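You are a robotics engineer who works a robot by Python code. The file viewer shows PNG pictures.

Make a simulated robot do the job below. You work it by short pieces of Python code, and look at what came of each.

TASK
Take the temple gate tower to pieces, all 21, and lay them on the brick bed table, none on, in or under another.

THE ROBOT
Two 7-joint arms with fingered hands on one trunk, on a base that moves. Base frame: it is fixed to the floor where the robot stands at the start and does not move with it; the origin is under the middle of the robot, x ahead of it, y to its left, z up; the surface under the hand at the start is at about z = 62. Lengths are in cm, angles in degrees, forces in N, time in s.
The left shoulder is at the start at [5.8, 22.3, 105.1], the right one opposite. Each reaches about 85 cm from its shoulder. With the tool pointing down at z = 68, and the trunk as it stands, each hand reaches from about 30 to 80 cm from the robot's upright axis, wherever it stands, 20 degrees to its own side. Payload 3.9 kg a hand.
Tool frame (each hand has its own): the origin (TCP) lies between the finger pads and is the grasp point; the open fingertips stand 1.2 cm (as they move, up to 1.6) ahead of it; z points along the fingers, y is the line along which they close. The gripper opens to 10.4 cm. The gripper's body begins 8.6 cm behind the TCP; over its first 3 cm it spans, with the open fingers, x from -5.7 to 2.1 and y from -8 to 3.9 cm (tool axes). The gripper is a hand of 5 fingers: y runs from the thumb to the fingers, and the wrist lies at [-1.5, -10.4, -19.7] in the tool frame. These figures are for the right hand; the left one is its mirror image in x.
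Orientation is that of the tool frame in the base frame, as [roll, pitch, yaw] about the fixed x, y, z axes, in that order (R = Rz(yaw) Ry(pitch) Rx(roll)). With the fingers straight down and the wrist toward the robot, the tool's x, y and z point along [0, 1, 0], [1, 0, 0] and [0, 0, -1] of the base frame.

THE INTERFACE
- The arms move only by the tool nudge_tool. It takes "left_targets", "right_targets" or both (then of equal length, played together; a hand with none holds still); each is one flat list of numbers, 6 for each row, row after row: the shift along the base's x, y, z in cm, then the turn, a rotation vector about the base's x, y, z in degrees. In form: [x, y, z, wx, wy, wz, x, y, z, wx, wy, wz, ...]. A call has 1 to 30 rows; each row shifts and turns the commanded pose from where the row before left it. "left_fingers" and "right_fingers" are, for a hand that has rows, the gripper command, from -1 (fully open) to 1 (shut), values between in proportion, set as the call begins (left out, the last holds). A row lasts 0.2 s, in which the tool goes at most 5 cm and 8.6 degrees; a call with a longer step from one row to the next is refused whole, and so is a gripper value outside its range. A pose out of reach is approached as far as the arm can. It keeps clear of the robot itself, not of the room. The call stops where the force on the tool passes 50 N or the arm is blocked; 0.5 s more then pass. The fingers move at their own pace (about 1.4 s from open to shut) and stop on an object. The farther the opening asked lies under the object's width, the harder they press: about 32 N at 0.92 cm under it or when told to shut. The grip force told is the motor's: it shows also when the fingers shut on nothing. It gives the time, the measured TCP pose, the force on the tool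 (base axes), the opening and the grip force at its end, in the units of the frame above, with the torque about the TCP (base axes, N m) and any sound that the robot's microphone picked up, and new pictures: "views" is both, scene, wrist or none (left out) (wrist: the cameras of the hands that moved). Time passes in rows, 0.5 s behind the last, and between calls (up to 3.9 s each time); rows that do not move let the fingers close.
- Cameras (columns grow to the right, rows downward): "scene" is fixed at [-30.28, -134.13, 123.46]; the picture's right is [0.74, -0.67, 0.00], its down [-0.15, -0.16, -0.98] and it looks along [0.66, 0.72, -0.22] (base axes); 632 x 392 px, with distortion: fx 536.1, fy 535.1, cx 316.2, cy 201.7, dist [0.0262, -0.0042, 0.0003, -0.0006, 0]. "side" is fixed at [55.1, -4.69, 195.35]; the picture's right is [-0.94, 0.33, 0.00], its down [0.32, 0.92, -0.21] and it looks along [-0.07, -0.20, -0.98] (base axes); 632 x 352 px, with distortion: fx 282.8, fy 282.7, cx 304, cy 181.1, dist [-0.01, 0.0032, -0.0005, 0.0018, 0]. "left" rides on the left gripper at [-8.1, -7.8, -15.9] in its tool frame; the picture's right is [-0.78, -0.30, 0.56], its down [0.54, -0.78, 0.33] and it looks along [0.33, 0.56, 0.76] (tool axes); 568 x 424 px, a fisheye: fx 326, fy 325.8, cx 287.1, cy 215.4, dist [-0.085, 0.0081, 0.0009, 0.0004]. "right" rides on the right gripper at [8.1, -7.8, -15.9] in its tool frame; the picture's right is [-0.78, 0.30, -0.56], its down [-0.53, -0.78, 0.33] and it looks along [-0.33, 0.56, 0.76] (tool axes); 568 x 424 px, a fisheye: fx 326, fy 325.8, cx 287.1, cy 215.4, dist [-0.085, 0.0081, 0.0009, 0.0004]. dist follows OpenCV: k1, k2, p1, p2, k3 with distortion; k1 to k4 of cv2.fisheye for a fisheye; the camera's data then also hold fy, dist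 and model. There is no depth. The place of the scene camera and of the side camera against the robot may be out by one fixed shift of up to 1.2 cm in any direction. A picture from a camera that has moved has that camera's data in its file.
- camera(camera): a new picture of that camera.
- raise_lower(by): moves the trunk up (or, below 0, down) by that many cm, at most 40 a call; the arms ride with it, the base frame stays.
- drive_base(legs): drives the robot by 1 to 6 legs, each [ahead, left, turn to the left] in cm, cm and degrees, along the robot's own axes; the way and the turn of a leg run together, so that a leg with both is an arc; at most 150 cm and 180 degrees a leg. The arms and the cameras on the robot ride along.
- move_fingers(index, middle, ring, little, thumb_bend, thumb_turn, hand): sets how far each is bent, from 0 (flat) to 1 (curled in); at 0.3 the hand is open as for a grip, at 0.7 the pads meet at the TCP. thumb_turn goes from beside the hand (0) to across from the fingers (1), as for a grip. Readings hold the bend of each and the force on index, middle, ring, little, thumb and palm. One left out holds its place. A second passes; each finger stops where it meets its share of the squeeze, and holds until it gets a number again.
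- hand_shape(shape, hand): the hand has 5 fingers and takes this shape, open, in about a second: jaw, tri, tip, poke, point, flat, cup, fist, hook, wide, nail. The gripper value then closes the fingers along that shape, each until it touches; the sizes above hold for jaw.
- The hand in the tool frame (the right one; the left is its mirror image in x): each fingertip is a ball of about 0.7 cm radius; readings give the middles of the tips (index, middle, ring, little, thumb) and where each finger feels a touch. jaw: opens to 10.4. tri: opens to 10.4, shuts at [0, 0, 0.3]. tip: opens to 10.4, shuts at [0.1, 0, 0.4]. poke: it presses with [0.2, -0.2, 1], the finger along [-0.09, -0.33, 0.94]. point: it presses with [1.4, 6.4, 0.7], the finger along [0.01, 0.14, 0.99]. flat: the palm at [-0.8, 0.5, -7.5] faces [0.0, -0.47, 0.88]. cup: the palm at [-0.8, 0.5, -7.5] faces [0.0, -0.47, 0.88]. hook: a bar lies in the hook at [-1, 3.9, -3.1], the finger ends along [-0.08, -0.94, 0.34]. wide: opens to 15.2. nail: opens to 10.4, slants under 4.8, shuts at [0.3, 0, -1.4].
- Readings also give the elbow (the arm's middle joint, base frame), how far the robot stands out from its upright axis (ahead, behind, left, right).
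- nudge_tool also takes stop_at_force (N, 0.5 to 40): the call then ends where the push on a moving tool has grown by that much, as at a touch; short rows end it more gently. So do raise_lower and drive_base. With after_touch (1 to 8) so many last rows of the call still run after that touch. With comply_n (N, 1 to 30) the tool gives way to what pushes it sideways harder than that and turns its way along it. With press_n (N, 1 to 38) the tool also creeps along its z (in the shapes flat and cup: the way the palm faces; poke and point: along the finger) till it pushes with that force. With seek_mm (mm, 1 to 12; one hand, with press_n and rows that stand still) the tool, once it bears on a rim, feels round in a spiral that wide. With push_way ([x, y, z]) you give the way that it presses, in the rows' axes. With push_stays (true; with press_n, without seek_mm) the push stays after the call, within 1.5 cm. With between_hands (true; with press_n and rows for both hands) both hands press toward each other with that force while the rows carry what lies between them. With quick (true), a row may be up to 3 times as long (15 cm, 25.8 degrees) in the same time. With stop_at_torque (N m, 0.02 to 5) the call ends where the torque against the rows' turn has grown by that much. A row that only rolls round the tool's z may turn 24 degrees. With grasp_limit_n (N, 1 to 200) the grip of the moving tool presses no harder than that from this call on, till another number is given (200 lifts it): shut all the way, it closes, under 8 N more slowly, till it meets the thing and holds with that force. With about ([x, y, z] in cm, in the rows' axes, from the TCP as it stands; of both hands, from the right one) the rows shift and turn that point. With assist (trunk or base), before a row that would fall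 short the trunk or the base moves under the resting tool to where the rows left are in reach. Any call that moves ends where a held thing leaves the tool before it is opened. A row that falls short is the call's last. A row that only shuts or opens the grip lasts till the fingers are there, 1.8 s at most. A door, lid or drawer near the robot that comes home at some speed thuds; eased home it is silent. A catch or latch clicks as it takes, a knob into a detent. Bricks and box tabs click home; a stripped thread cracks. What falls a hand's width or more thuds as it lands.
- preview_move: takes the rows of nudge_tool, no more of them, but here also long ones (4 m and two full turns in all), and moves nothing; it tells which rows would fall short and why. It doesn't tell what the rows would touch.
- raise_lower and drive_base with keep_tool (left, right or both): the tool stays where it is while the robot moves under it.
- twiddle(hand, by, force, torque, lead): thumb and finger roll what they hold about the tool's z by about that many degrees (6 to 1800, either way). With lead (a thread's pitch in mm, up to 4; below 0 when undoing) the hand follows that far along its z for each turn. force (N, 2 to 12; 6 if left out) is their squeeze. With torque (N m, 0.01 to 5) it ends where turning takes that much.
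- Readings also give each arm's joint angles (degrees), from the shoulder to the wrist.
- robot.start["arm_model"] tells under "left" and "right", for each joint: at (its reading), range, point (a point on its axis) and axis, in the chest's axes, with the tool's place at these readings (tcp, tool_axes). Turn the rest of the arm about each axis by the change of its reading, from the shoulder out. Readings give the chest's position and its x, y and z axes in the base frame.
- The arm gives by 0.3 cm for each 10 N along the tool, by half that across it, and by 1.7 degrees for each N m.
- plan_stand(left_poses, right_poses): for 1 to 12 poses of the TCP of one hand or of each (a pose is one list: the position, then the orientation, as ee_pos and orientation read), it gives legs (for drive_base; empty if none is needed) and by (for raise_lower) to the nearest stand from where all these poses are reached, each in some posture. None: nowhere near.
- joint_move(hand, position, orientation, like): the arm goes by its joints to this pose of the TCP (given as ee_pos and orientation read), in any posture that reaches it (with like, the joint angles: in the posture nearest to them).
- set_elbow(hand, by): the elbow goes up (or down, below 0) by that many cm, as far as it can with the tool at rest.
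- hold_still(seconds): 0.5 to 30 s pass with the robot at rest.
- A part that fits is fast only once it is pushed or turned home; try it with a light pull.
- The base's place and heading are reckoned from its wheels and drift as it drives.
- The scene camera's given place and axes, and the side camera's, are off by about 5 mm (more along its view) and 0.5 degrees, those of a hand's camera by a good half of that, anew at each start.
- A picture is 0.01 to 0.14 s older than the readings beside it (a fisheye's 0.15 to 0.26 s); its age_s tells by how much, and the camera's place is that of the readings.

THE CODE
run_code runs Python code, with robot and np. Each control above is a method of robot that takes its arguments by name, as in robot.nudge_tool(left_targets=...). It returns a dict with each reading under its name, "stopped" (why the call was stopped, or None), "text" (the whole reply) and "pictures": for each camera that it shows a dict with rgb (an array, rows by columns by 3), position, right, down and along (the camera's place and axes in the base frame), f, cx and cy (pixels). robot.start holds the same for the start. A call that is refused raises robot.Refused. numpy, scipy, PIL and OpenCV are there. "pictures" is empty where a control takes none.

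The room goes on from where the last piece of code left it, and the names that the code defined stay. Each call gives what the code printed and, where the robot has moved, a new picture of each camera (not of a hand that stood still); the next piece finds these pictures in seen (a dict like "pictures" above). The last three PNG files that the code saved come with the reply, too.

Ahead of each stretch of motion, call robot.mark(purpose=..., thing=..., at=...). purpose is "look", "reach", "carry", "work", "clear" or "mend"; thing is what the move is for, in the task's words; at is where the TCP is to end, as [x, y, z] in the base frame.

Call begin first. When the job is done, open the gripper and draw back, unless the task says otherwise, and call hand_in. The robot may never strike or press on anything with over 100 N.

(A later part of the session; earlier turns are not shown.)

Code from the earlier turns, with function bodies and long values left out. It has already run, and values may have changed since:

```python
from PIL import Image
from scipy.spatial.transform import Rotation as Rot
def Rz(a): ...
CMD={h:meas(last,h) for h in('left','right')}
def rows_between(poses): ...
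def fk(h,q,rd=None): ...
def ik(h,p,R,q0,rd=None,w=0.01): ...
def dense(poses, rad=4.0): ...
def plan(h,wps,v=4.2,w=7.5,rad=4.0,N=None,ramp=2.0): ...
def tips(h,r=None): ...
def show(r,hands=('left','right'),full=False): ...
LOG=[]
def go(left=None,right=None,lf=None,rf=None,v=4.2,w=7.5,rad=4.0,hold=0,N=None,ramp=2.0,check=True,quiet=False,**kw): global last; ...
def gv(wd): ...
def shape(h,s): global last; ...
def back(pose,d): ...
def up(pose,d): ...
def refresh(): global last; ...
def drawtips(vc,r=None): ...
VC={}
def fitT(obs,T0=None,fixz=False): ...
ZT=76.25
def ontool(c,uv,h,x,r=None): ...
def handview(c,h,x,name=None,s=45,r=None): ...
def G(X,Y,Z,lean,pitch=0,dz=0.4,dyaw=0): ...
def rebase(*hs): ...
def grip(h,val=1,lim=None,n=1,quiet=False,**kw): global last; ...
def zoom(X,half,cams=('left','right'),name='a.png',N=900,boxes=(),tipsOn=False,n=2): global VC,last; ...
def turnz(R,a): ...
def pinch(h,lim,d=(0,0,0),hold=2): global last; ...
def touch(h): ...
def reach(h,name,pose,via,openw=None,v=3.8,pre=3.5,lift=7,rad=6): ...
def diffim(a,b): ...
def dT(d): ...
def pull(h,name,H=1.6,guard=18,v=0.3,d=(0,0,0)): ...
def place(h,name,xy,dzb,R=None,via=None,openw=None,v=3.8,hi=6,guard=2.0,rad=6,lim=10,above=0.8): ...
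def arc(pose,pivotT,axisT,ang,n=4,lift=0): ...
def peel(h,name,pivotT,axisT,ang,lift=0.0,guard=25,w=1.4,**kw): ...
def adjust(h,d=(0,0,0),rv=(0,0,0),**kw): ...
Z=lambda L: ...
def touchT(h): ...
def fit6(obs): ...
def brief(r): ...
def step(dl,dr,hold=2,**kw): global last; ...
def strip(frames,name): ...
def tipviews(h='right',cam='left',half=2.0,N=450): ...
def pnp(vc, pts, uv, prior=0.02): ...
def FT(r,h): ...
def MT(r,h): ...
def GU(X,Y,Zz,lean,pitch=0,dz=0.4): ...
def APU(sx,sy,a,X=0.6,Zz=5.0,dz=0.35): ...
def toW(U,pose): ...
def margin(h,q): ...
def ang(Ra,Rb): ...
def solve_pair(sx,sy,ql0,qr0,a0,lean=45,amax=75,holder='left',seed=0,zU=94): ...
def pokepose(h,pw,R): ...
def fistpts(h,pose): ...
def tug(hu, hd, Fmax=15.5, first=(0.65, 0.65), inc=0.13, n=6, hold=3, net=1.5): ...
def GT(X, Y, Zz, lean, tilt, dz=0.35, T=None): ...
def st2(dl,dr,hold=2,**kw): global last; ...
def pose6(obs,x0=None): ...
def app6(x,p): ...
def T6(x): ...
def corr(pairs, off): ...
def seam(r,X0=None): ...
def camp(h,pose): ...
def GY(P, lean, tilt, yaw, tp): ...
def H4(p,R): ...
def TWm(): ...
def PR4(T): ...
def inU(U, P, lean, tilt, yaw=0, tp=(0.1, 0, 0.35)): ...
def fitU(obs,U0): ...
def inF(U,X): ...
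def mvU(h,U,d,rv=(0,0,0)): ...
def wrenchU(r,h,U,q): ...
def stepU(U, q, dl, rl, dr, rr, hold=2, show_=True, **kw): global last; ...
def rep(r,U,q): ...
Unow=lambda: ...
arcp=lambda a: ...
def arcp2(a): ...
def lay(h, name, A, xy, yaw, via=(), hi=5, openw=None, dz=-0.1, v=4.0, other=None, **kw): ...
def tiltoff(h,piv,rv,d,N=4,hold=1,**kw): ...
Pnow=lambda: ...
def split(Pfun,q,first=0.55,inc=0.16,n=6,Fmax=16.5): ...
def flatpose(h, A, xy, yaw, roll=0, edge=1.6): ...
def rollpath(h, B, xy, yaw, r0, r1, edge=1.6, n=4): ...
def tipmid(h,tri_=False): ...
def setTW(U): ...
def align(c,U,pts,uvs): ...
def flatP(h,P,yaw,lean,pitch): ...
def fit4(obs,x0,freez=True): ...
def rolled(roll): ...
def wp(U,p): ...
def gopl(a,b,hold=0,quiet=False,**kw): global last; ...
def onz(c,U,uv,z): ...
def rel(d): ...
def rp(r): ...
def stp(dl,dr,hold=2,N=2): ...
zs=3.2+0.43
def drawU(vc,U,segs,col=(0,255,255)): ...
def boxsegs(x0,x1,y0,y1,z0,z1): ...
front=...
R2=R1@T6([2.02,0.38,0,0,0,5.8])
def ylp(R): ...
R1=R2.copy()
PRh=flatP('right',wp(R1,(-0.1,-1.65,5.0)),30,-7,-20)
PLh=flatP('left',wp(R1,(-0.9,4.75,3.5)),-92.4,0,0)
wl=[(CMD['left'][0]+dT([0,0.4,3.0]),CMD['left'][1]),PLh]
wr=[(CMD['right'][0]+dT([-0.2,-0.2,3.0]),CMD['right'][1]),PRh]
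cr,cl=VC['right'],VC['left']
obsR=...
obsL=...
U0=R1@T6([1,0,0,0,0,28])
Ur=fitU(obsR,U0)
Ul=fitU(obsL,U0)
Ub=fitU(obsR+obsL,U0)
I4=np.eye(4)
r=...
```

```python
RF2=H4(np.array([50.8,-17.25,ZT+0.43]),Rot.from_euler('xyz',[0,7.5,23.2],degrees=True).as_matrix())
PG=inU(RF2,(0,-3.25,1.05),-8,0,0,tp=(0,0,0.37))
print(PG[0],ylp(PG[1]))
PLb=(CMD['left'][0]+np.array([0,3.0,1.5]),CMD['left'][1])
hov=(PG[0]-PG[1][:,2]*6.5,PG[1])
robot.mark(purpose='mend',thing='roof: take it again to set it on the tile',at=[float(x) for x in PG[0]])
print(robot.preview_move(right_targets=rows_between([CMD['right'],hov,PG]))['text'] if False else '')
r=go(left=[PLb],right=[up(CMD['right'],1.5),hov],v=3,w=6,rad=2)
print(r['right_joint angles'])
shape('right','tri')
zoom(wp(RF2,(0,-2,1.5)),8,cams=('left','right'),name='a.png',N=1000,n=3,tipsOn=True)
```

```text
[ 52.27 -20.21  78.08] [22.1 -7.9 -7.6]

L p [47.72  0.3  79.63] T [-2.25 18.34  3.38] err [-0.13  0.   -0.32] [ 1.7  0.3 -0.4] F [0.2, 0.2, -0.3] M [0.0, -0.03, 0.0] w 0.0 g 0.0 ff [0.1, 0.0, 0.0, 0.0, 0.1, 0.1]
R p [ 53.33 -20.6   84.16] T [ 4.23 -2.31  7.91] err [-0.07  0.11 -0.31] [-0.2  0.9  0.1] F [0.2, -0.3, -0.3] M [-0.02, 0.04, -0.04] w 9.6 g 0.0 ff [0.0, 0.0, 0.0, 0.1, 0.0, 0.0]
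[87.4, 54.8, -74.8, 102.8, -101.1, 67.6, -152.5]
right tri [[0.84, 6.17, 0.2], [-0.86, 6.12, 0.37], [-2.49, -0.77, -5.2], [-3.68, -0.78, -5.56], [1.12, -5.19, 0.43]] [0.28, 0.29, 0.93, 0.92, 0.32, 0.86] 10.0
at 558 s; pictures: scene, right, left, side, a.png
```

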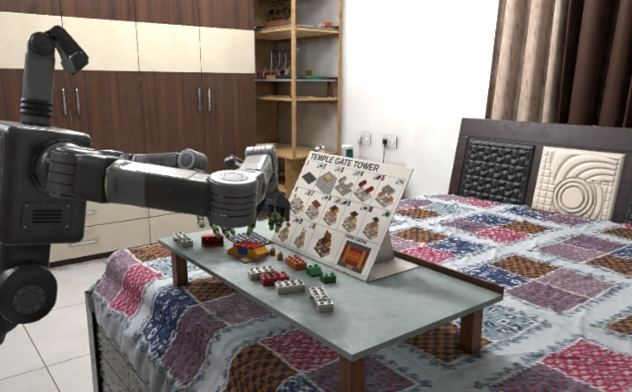

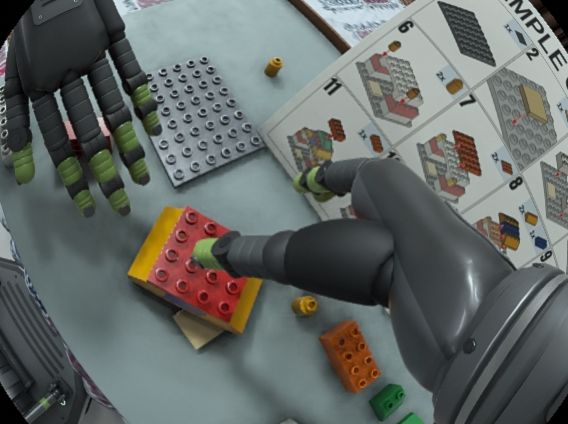

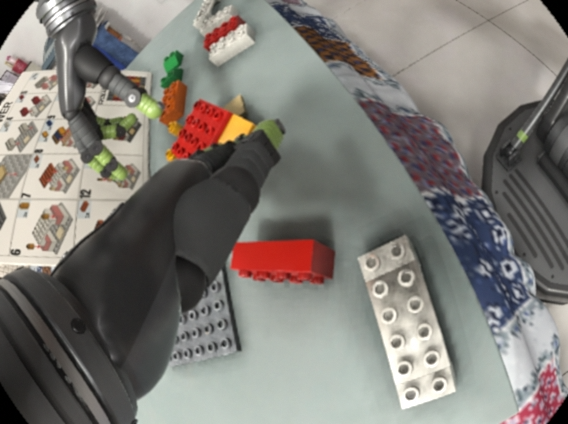

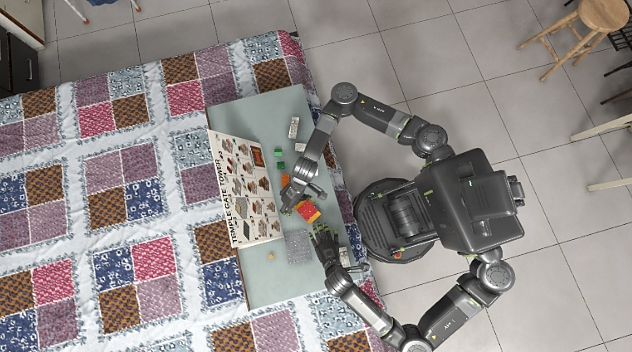

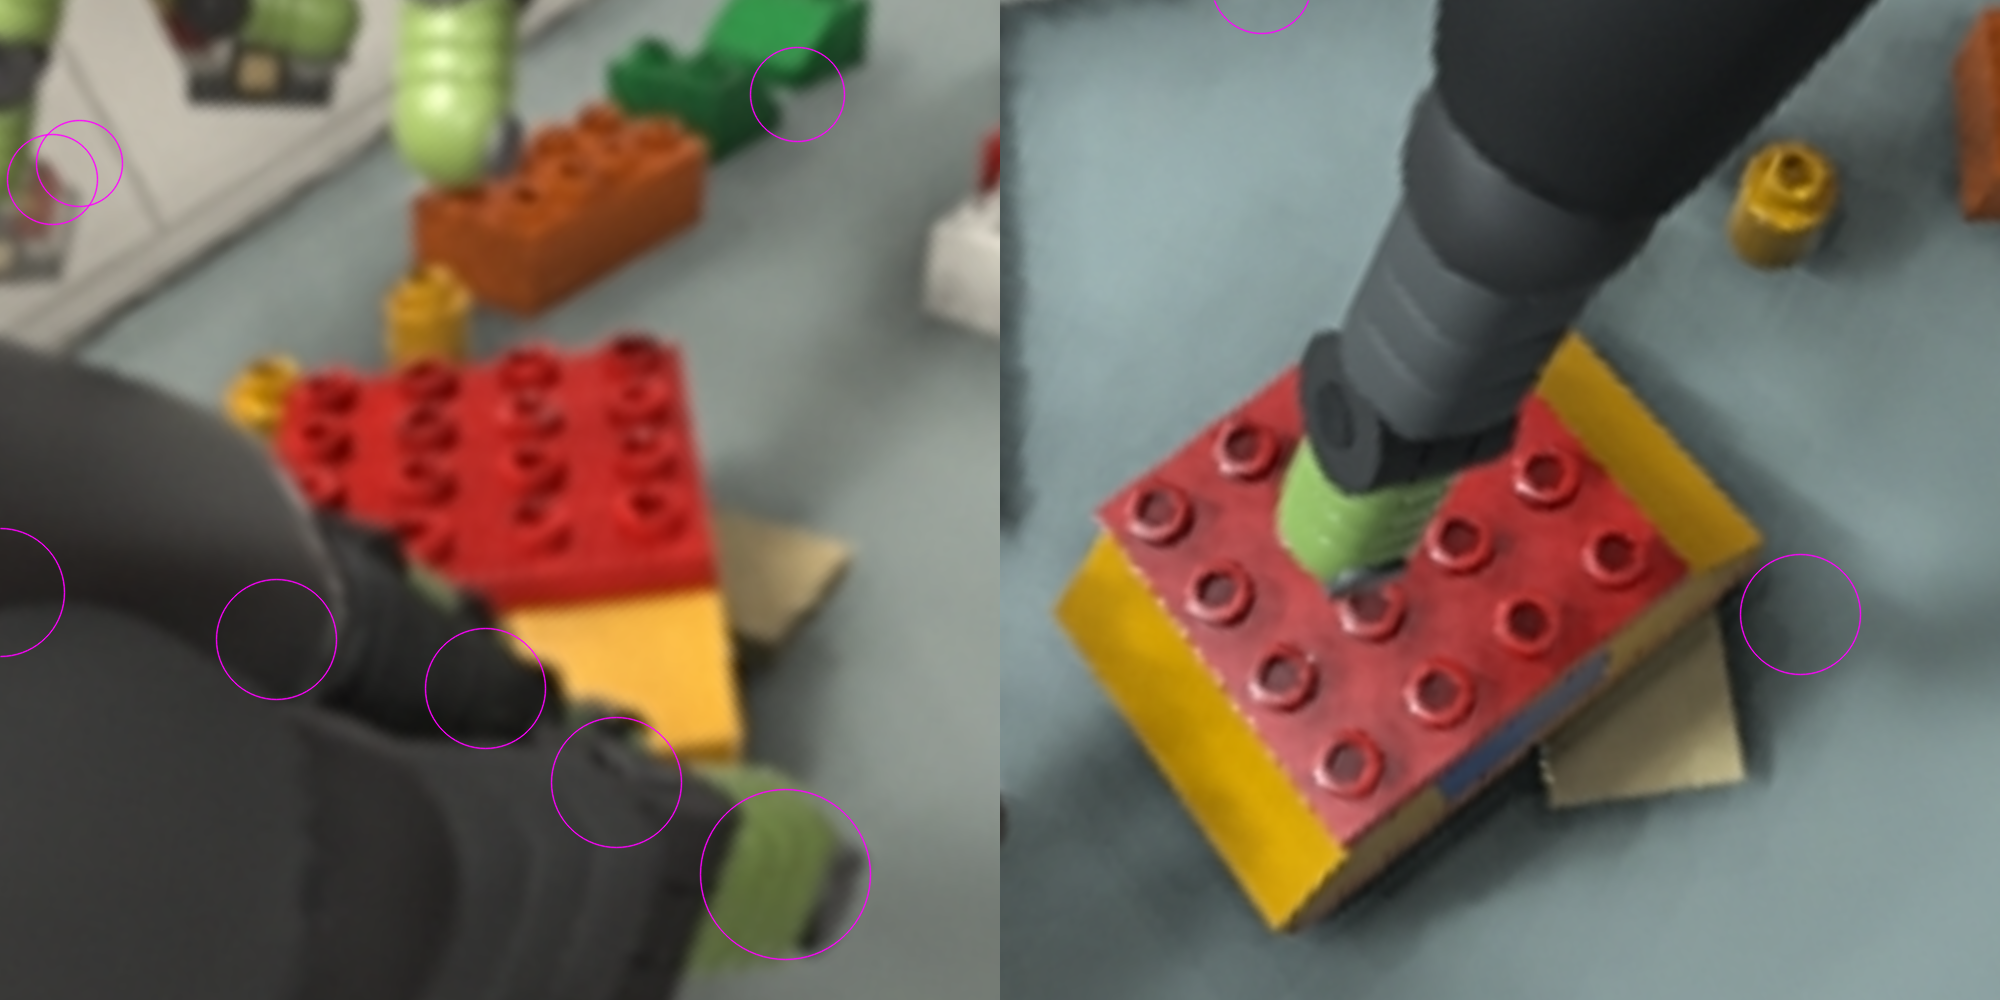

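```python
cr,cl=VC['right'],VC['left']
obsR=[(cr,(x,y,zs),np.array(uv)-[1000,0]) for (x,y),uv in {(2.4,2.4):(1157,510),(.8,2.4):(1219,591),(-.8,2.4):(1283,676),(-2.4,2.4):(1349,764),(2.4,.8):(1246,445),(-.8,.8):(1370,607),(-2.4,.8):(1439,692),(-.8,-.8):(1459,540),(-2.4,-.8):(1526,620),(-.8,-2.4):(1546,473),(-2.4,-2.4):(1614,552)}.items()]
obsL=[(cl,(x,y,zs),np.array(uv)) for (x,y),uv in {(-2.4,2.4):(650,504),(-2.4,.8):(645,445),(-2.4,-.8):(640,395),(-2.4,-2.4):(635,348),(-.8,2.4):(538,516),(-.8,.8):(535,459),(-.8,-.8):(532,407),(-.8,-2.4):(530,361),(.8,.8):(427,472),(.8,-.8):(427,420),(.8,-2.4):(429,374),(2.4,-2.4):(329,386),(2.4,-.8):(324,434)}.items()]
Ur=fitU(obsR,RF2); Ul=fitU(obsL,RF2); Ub=fitU(obsR+obsL,RF2)
for U in (Ur,Ul,Ub): print(U[:3,3].round(2),Rot.from_matrix(U[:3,:3]).as_euler('xyz',degrees=True).round(1),[round(float(wp(U,(x,y,0))[2]-ZT),2) for x,y in((3.2,4.8),(3.2,-4.8),(-3.2,-4.8),(-3.2,4.8))])
for nm,c,uv,z in [('tile FR top L',cl,(855,548),.64),('tile FL top L',cl,(772,640),.64),('tile FL top R',cr,(553,806),.64),('tile FR top R',cr,(745,777),.64),('tile Redge R',cr,(718,622),.64),('tile Ledge R',cr,(542,745),.64),('lamp R',cr,(793,170),2.35),('lamp L',cl,(428,277),2.35)]:
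    X=onz(c,I4,uv,ZT+z); print(nm,X.round(2),'roof',inF(Ub,X)[0].round(2))
print(cr['position'],cl['position'])
```

```text
d [ 0.14 -0.11 -0.11 -0.75 -1.53  0.19] rms 0.9
  d [-0.01 -0.06  0.05  0.77  0.28  0.17] rms 1.2
  d [-0.03 -0.02  0.07  0.62  0.27  0.3 ] rms 1.5
[ 50.95 -17.3   76.55] [-0.7  6.  23.4] [-0.09, 0.03, 0.69, 0.57]
[ 50.82 -17.31  76.73] [ 0.8  7.8 23.4] [0.11, -0.02, 0.84, 0.97]
[ 50.79 -17.27  76.75] [ 0.7  7.8 23.5] [0.12, 0.01, 0.88, 0.99]
tile FR top L [ 46.58 -21.84  76.89] roof [-5.65 -2.52 -0.6 ]
tile FL top L [ 47.06 -18.73  76.89] roof [-3.98  0.14 -0.4 ]
tile FL top R [ 46.94 -18.61  76.89] roof [-4.05  0.3  -0.42]
tile FR top R [ 46.58 -21.74  76.89] roof [-5.61 -2.42 -0.6 ]
tile Redge R [ 49.12 -22.05  76.89] roof [-3.43 -3.72 -0.28]
tile Ledge R [ 47.92 -18.7   76.89] roof [-3.19 -0.17 -0.29]
lamp R [ 55.84 -25.13  78.6 ] roof [ 1.23 -9.2   2.14]
lamp L [ 55.94 -25.36  78.6 ] roof [ 1.23 -9.45  2.14]
[ 46.18 -17.52 102.2 ] [40.23  8.08 95.77]
at 558 s; pictures: none, as the robot has not moved
```

```python
RF2=H4(np.array([50.83,-17.28,ZT+0.42]),Rot.from_euler('xyz',[0,7.2,23.4],degrees=True).as_matrix())
TILE=H4(np.array([48.36,-20.44,ZT]),Rz(-7.1))
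PG=inU(RF2,(0,-3.25,1.35),-8,0,0,tp=(0,0,0.37))
robot.mark(purpose='reach',thing='roof',at=[float(x) for x in PG[0]])
r=go(right=[PG],rf=gv(8.2),v=1.5,hold=2)
print(inF(RF2,tips('right')).round(2).tolist())
zoom(wp(RF2,(0,-2,1.5)),8,cams=('left','right'),name='a.png',N=900,n=3,tipsOn=True)
```

```text
R p [ 52.31 -20.28  78.36] T [ 3.19 -2.03  2.11] err [-0.03 -0.06 -0.01] [-0.5  0.3  0.3] F [0.9, -0.4, 4.7] M [0.04, -0.31, -0.01] w 8.34 g 0.2 ff [0.0, 0.0, 0.1, 0.0, 0.0, 0.1]
[[4.65, -2.4, 1.41], [4.87, -4.23, 1.19], [-0.75, -6.52, 6.76], [-0.76, -7.89, 7.39], [-5.05, -3.32, 1.41]]
at 560 s; pictures: scene, right, side, a.png
```

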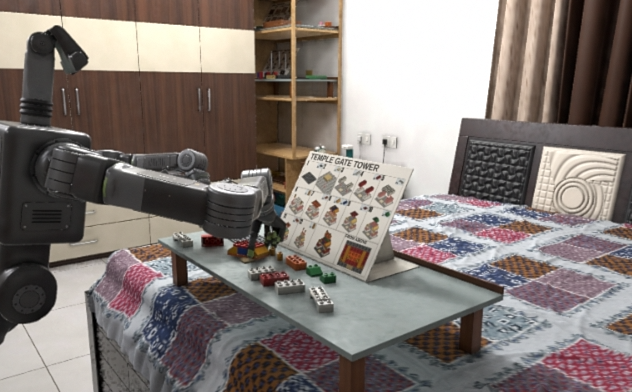

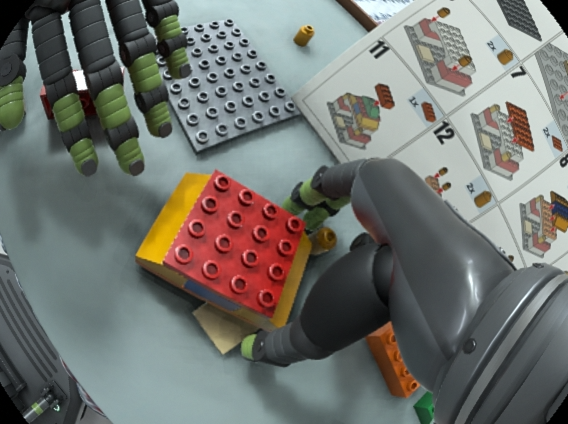

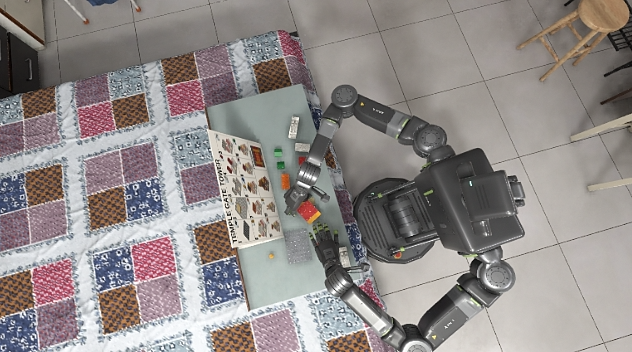

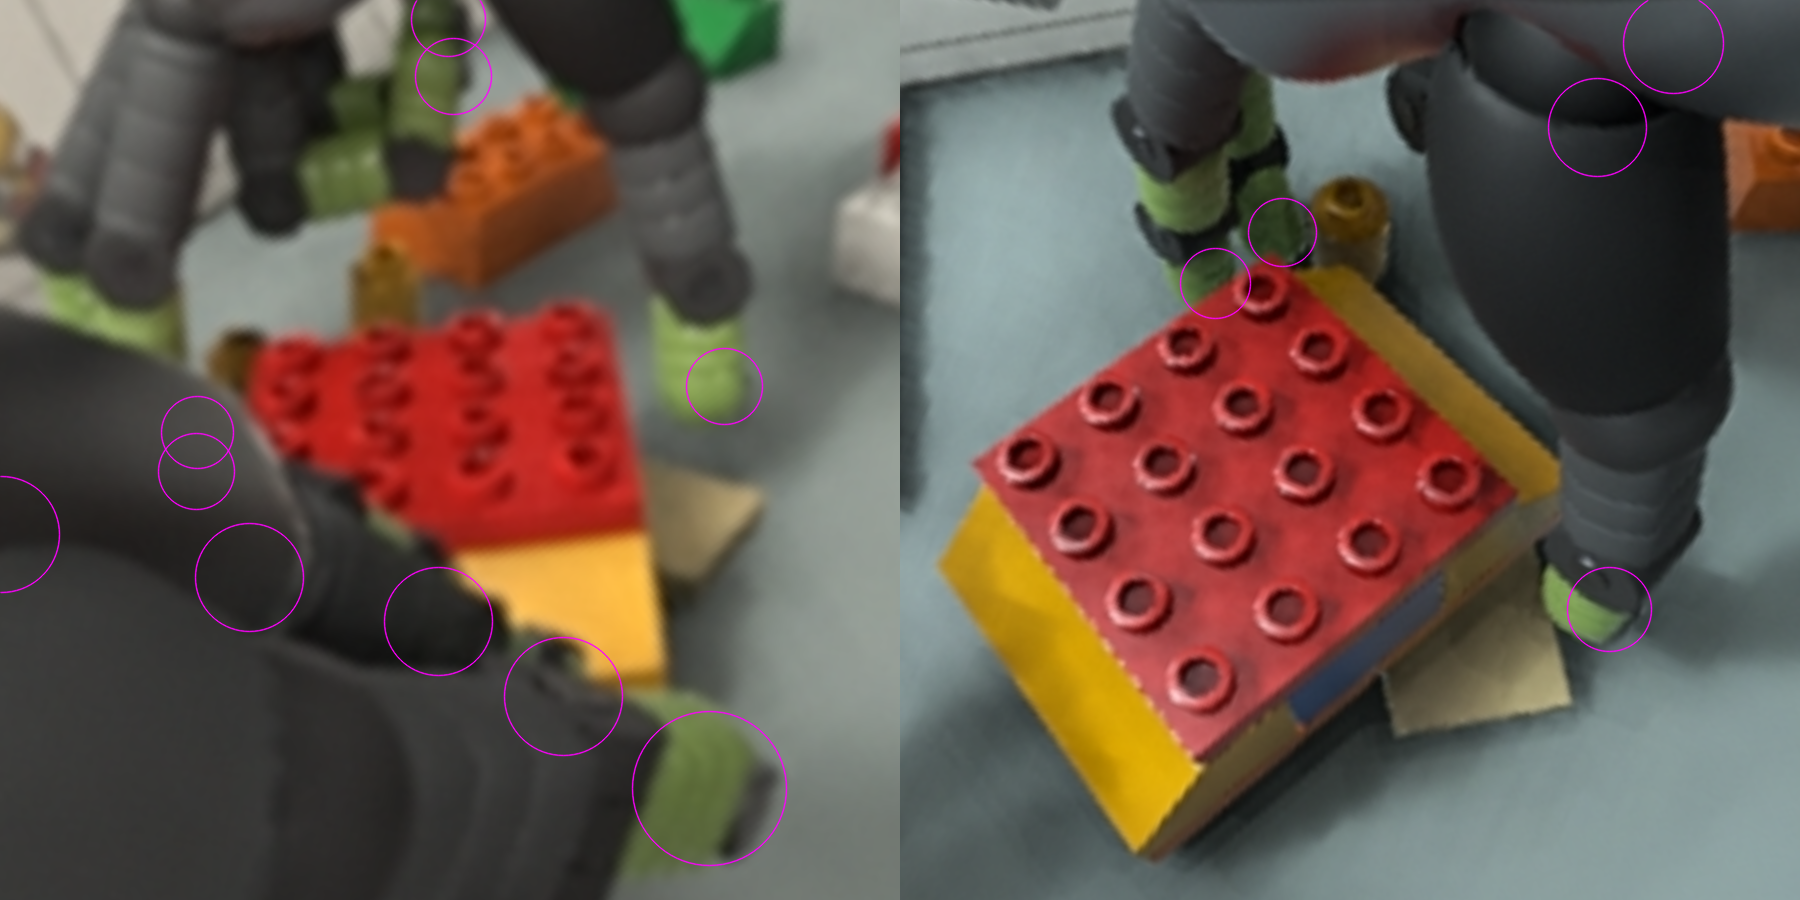

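```python
r=pinch('right',200,d=RF2[:3,:3]@np.array([0,0.1,-0.05]),hold=7)
print(inF(RF2,tips('right')).round(2).tolist(), r['right_fingertips'])
zoom(wp(RF2,(0,-2,1.5)),8,cams=('left','right'),name='a.png',N=900,n=3,tipsOn=True)
```

```text
R p [ 52.13 -20.02  78.1 ] T [ 3.   -1.78  1.85] err [-0.16  0.12 -0.22] [-0.2  0.8  0.4] F [0.2, 0.4, -1.4] M [0.0, 0.0, 0.0] w 4.98 g 0.1 ff [0.8, 0.3, 0.0, 0.0, 0.9, 0.0]
   tipsT [[4.72, 0.18, 1.09], [5.3, -1.55, 1.04], [4.39, -4.69, 6.93], [4.91, -5.71, 7.49], [-0.9, -3.78, 2.14]] q [80.6, 55.4, -77.2, 104.4, -107.2, 60.5, -151.1]
   touchT [[4.57, 0.07, 1.17], [5.0, -1.09, 0.85], None, None, [-0.6, -3.57, 2.07]] t 562.2
[[2.4, -2.01, 0.98], [2.17, -3.82, 0.9], [-0.73, -6.26, 6.47], [-0.77, -7.4, 7.03], [-4.46, -3.13, 1.17]] [[0.93, 2.49, 0.55], [-0.87, 2.25, 0.38], [-2.48, -0.75, -5.43], [-3.53, -0.81, -6.15], [-0.11, -4.38, 0.31]]
at 562 s; pictures: scene, right, side, a.png
```

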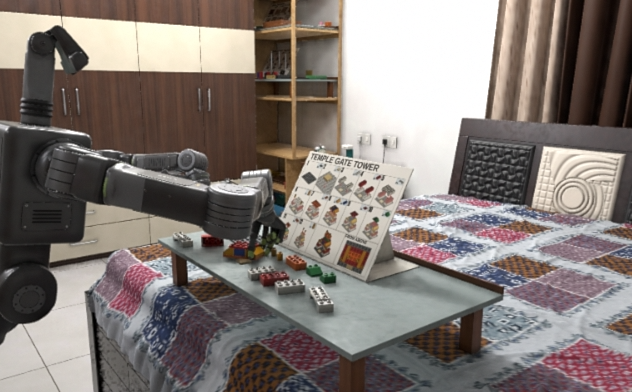

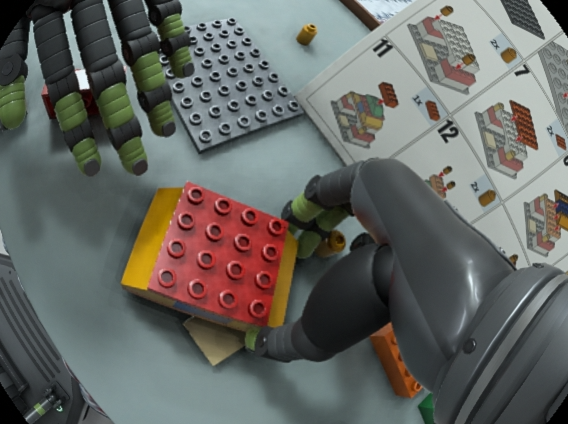

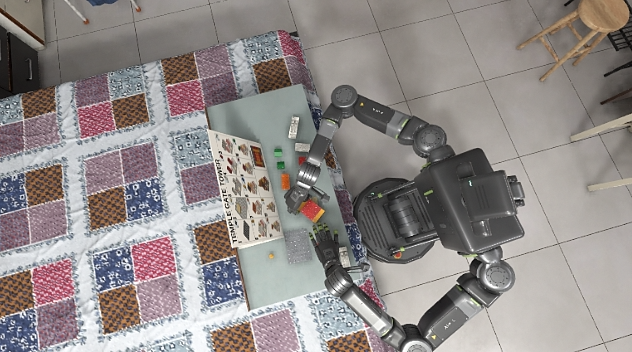

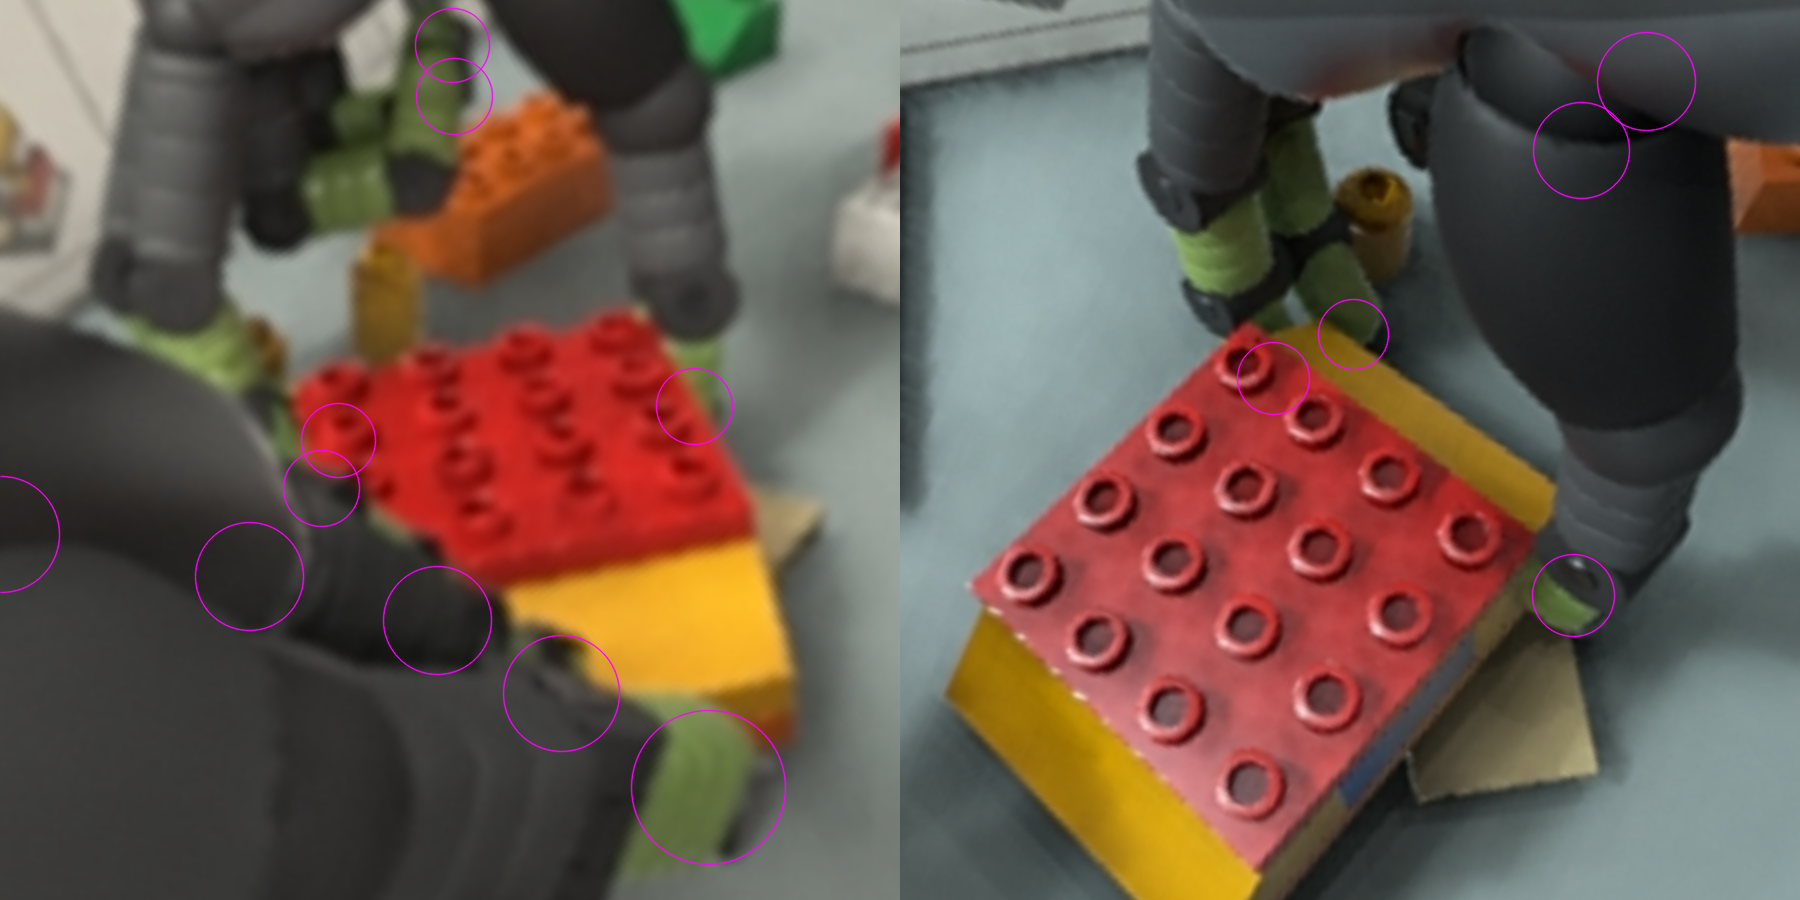

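```python
robot.mark(purpose='mend',thing='roof',at=[float(x) for x in CMD['right'][0]])
r=grip('right',gv(8.2),n=4)
print(r['right_fingertips'],r['right_bend'])
for x in LOG[-3:]: print(x['t'],x['right_bend'],x['right_grip_width'],x['right_finger forces'])
zoom(wp(RF2,(-1,-1,1.5)),8,cams=('left','right'),name='a.png',N=900,n=3,tipsOn=True)
```

```text
R p [ 52.34 -20.14  78.15] T [ 3.22 -1.89  1.9 ] err [ 0.05 -0.   -0.17] [0.  0.1 0.4] F [2.1, -0.6, 3.5] M [0.0, -0.11, -0.01] w 8.24 g 0.0 ff [0.0, 0.4, 0.0, 0.0, 0.0, 0.1]
   tipsT [[7.07, 0.98, 0.97], [7.85, -0.47, 0.89], [4.55, -4.82, 6.98], [5.12, -5.99, 7.52], [-1.19, -4.01, 2.28]] q [80.6, 55.6, -77.0, 104.7, -107.5, 60.2, -151.0]
[[0.82, 4.81, 0.44], [-0.82, 4.87, 0.28], [-2.48, -0.75, -5.43], [-3.69, -0.82, -6.14], [0.02, -4.9, 0.25]] [0.39, 0.38, 0.95, 0.96, 0.38, 0.99]
560.1 [0.38, 0.38, 0.95, 0.96, 0.38, 0.98] 8.34 [0.0, 0.0, 0.1, 0.0, 0.0, 0.1]
562.2 [0.55, 0.58, 0.95, 0.96, 0.44, 0.99] 4.98 [0.8, 0.3, 0.0, 0.0, 0.9, 0.0]
563.6 [0.39, 0.38, 0.95, 0.96, 0.38, 0.99] 8.24 [0.0, 0.4, 0.0, 0.0, 0.0, 0.1]
at 564 s; pictures: scene, right, side, a.png
```

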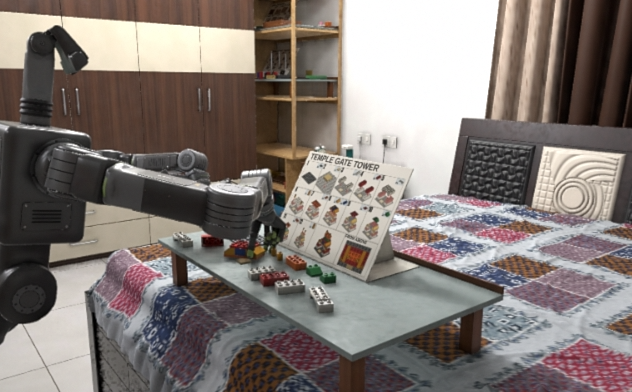

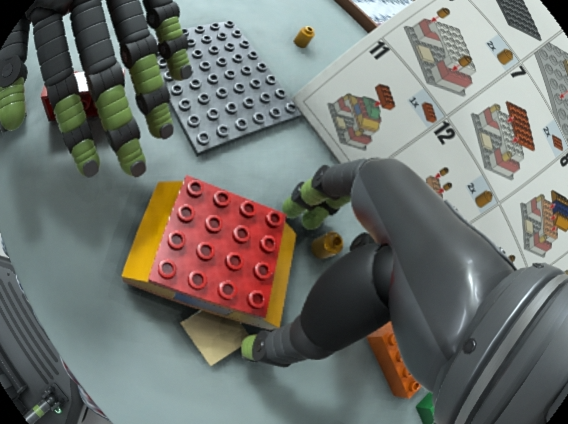

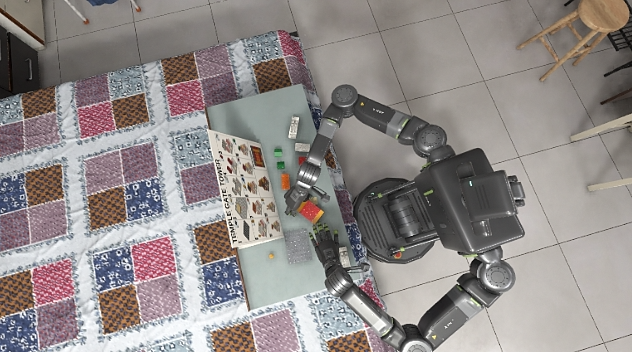

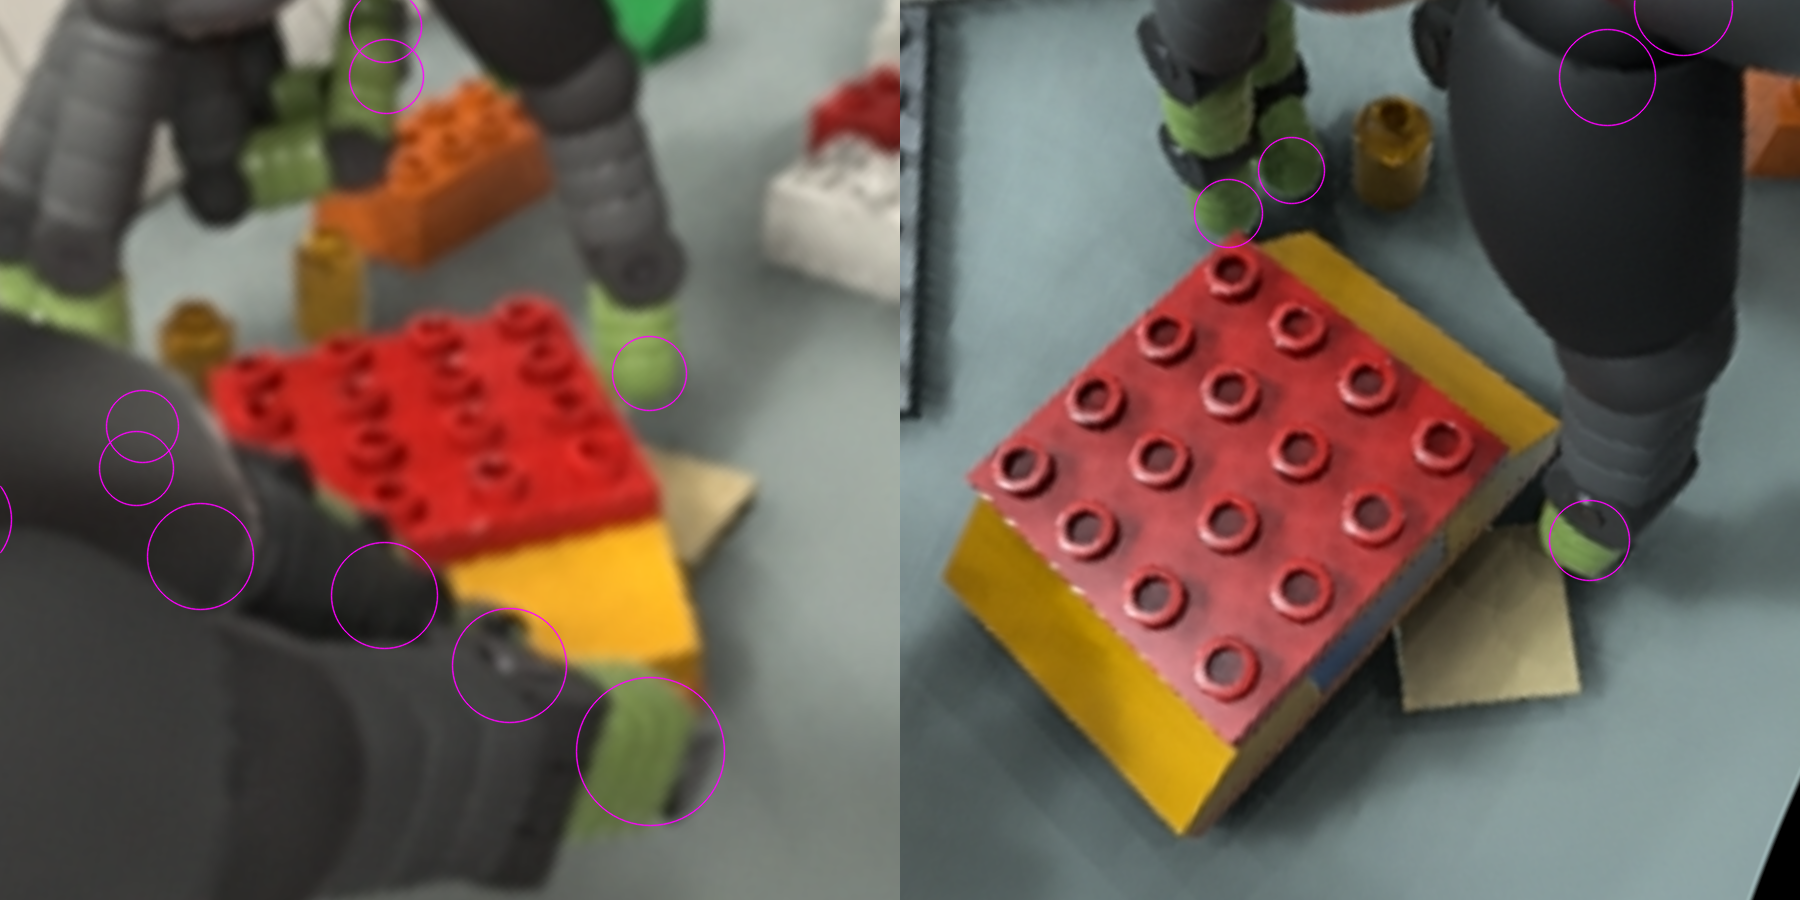

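```python
cr,cl=VC['right'],VC['left']
G={(2.4,2.4):(1022,466),(.8,2.4):(1086,529),(-.8,2.4):(1155,596),(-2.4,2.4):(1227,667),(2.4,.8):(1096,400),(.8,.8):(1160,459),(-.8,.8):(1228,523),(-2.4,.8):(1301,590),(2.4,-.8):(1166,335),(.8,-.8):(1230,391),(-.8,-.8):(1299,451),(-2.4,-.8):(1372,515),(2.4,-2.4):(1233,272),(.8,-2.4):(1297,326),(-.8,-2.4):(1366,383),(-2.4,-2.4):(1441,443)}
obsR=[(cr,(x,y,zs),np.array(uv)-[900,0]) for (x,y),uv in G.items()]
obsL=[(cl,(x,y,zs),np.array(uv)) for (x,y),uv in {(-2.4,2.4):(592,448),(-2.4,.8):(566,400),(-2.4,-.8):(543,355),(-2.4,-2.4):(522,312),(-.8,2.4):(493,468),(-.8,.8):(472,418),(-.8,-.8):(451,372),(-.8,-2.4):(433,328),(.8,2.4):(392,492),(.8,.8):(374,439),(.8,-.8):(360,391),(.8,-2.4):(346,348),(2.4,-2.4):(256,366)}.items()]
U0=RF2@T6([-1,0.5,0,0,0,11])
Ur=fitU(obsR,U0); Ul=fitU(obsL,U0); Ub=fitU(obsR+obsL,U0)
for U in (Ur,Ul,Ub): print(U[:3,3].round(2),Rot.from_matrix(U[:3,:3]).as_euler('xyz',degrees=True).round(1),[round(float(wp(U,(x,y,0))[2]-ZT),2) for x,y in((3.2,4.8),(3.2,-4.8),(-3.2,-4.8),(-3.2,4.8))])
print(inF(Ur,tips('right')).round(2).tolist())
S=front+[((-3.2,-4.8,1.0),(3.2,-4.8,1.0)),((3.2,4.8,1.0),(3.2,3.2,2.56)),((3.2,-4.8,1.0),(3.2,-3.2,2.56)),((3.2,-3.2,3.2),(3.2,3.2,3.2))]
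a=dict(cr);a['rgb']=cr['rgb'].copy();drawU(a,Ur,S)
b=dict(cl);b['rgb']=cl['rgb'].copy();drawU(b,Ul,S)
Image.fromarray(np.hstack([b['rgb'],a['rgb']])).save('a.png')
for nm,c,uv,z in [('tile FR top L',cl,(757,482),.64),('tile FL top R',cr,(504,712),.64),('tile FR top R',cr,(680,692),.64),('tile Redge R',cr,(665,580),.64),('fin R',cr,(493,115),2.35),('fin L',cl,(194,312),2.35)]:
    X=onz(c,I4,uv,ZT+z); print(nm,X.round(2),'roof',inF(Ub,X)[0].round(2))
```

```text
d [ 0.6   0.24 -0.37 -1.27 -1.16 -1.71] rms 0.6
  d [ 0.43 -0.08 -0.23 -0.75 -0.25 -1.96] rms 0.8
  d [ 0.4   0.33 -0.05 -0.47  0.5  -1.8 ] rms 2.6
[ 50.03 -16.7   76.36] [-0.1  5.9 32.8] [-0.22, -0.21, 0.45, 0.44]
[ 50.09 -17.05  76.51] [ 0.4  6.8 32.5] [-0.08, -0.15, 0.61, 0.68]
[ 49.86 -16.72  76.7 ] [ 0.7  7.6 32.7] [0.09, -0.03, 0.82, 0.93]
[[4.77, -4.02, 1.35], [4.57, -5.65, 1.25], [-1.23, -7.32, 6.77], [-1.49, -8.6, 7.28], [-4.95, -3.33, 1.66]]
tile FR top L [ 45.53 -21.62  76.89] roof [-6.26 -1.79 -0.62]
tile FL top R [ 45.93 -18.38  76.89] roof [-4.18  0.72 -0.38]
tile FR top R [ 45.5  -21.52  76.89] roof [-6.22 -1.69 -0.62]
tile Redge R [ 47.5  -21.87  76.89] roof [-4.75 -3.06 -0.41]
fin R [ 56.81 -20.97  78.6 ] roof [ 3.27 -7.3   2.44]
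fin L [ 56.91 -21.08  78.6 ] roof [ 3.3  -7.45  2.44]
at 564 s; pictures: a.png
```

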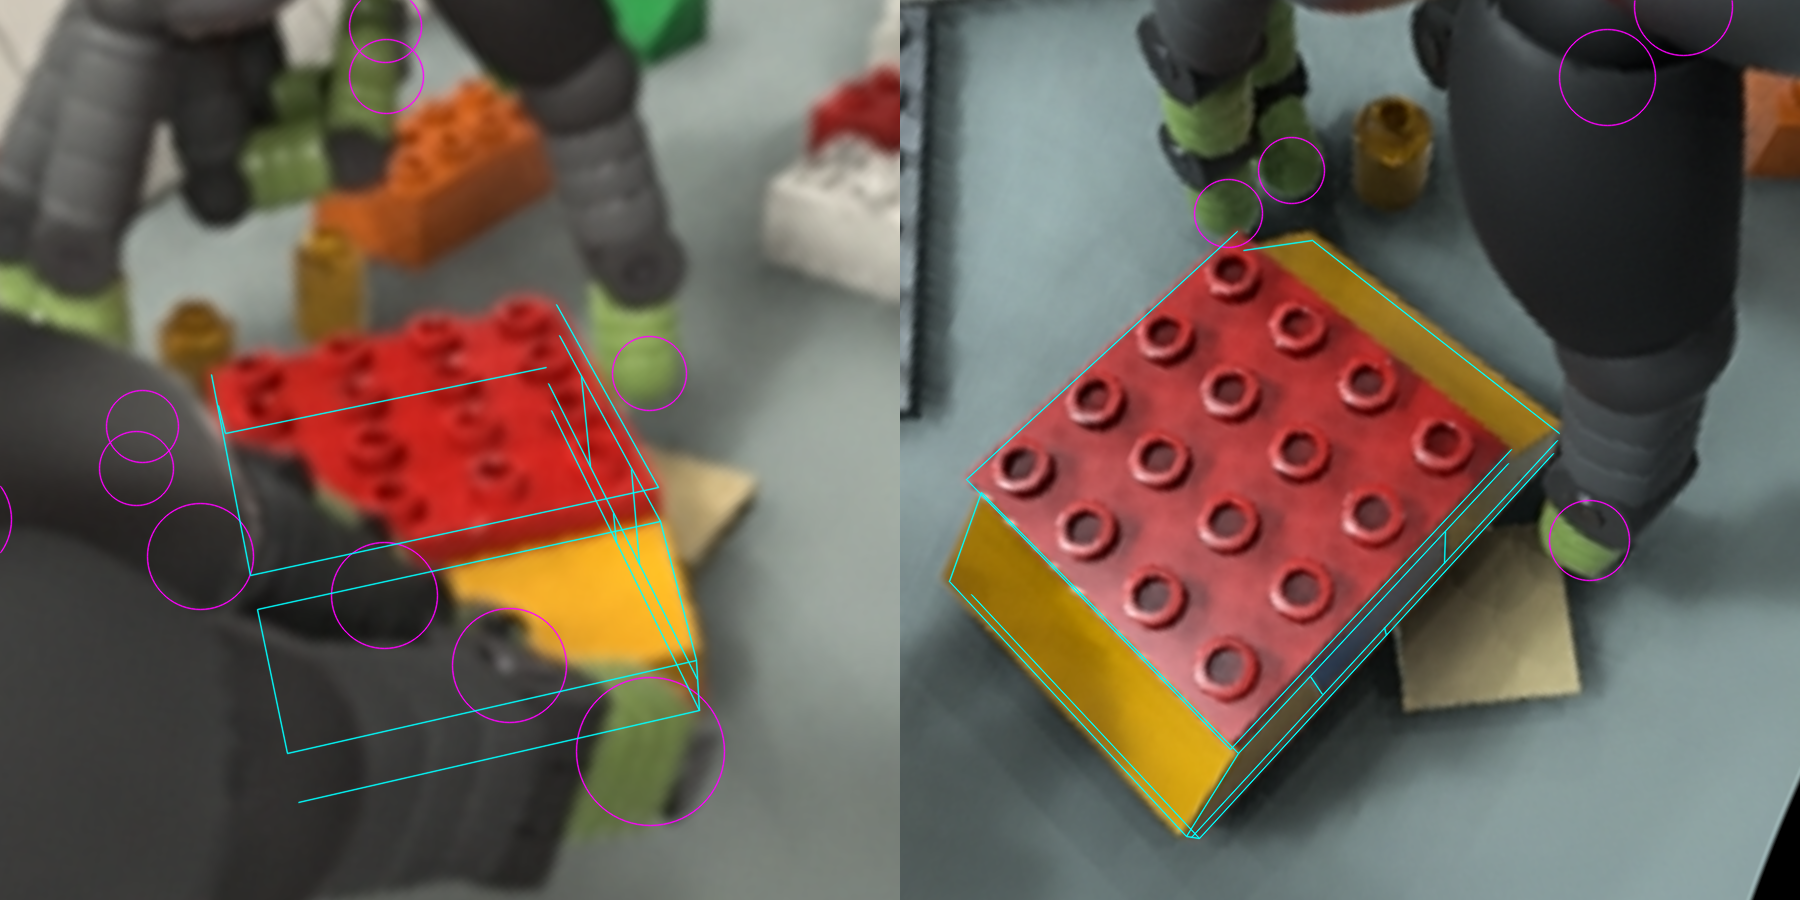

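```python
RF2=H4(np.array([49.9,-16.72,ZT+0.40]),Rot.from_euler('xyz',[0,6.8,32.7],degrees=True).as_matrix())
PG=inU(RF2,(0,-2.9,1.3),-5,0,0,tp=(0,0,0.37))
print(ylp(PG[1]))
robot.mark(purpose='mend',thing='roof',at=[float(x) for x in PG[0]])
r=go(right=[PG],rf=gv(7.5),v=1.0,w=3,hold=3)
print(inF(RF2,tips('right')).round(2).tolist(),r['right_joint angles'])
zoom(wp(RF2,(0,-2,1.5)),7,cams=('left','right'),name='a.png',N=900,n=3,tipsOn=True)
```

```text
[32.1 -5.  -6.8]
R p [ 51.68 -19.08  78.34] T [ 2.51 -0.86  2.09] err [0.03 0.   0.03] [-0.4  0.4  0.1] F [0.9, 0.7, 2.0] M [0.0, -0.1, 0.0] w 7.44 g 0.0 ff [0.0, 0.3, 0.0, 0.0, 0.0, 0.0]
[[4.42, -2.1, 1.29], [4.49, -3.84, 1.22], [-0.75, -5.89, 6.97], [-0.73, -7.15, 7.51], [-4.54, -2.97, 1.45]] [81.2, 54.3, -77.6, 105.0, -105.8, 60.6, -160.1]
at 566 s; pictures: scene, right, side, a.png
```

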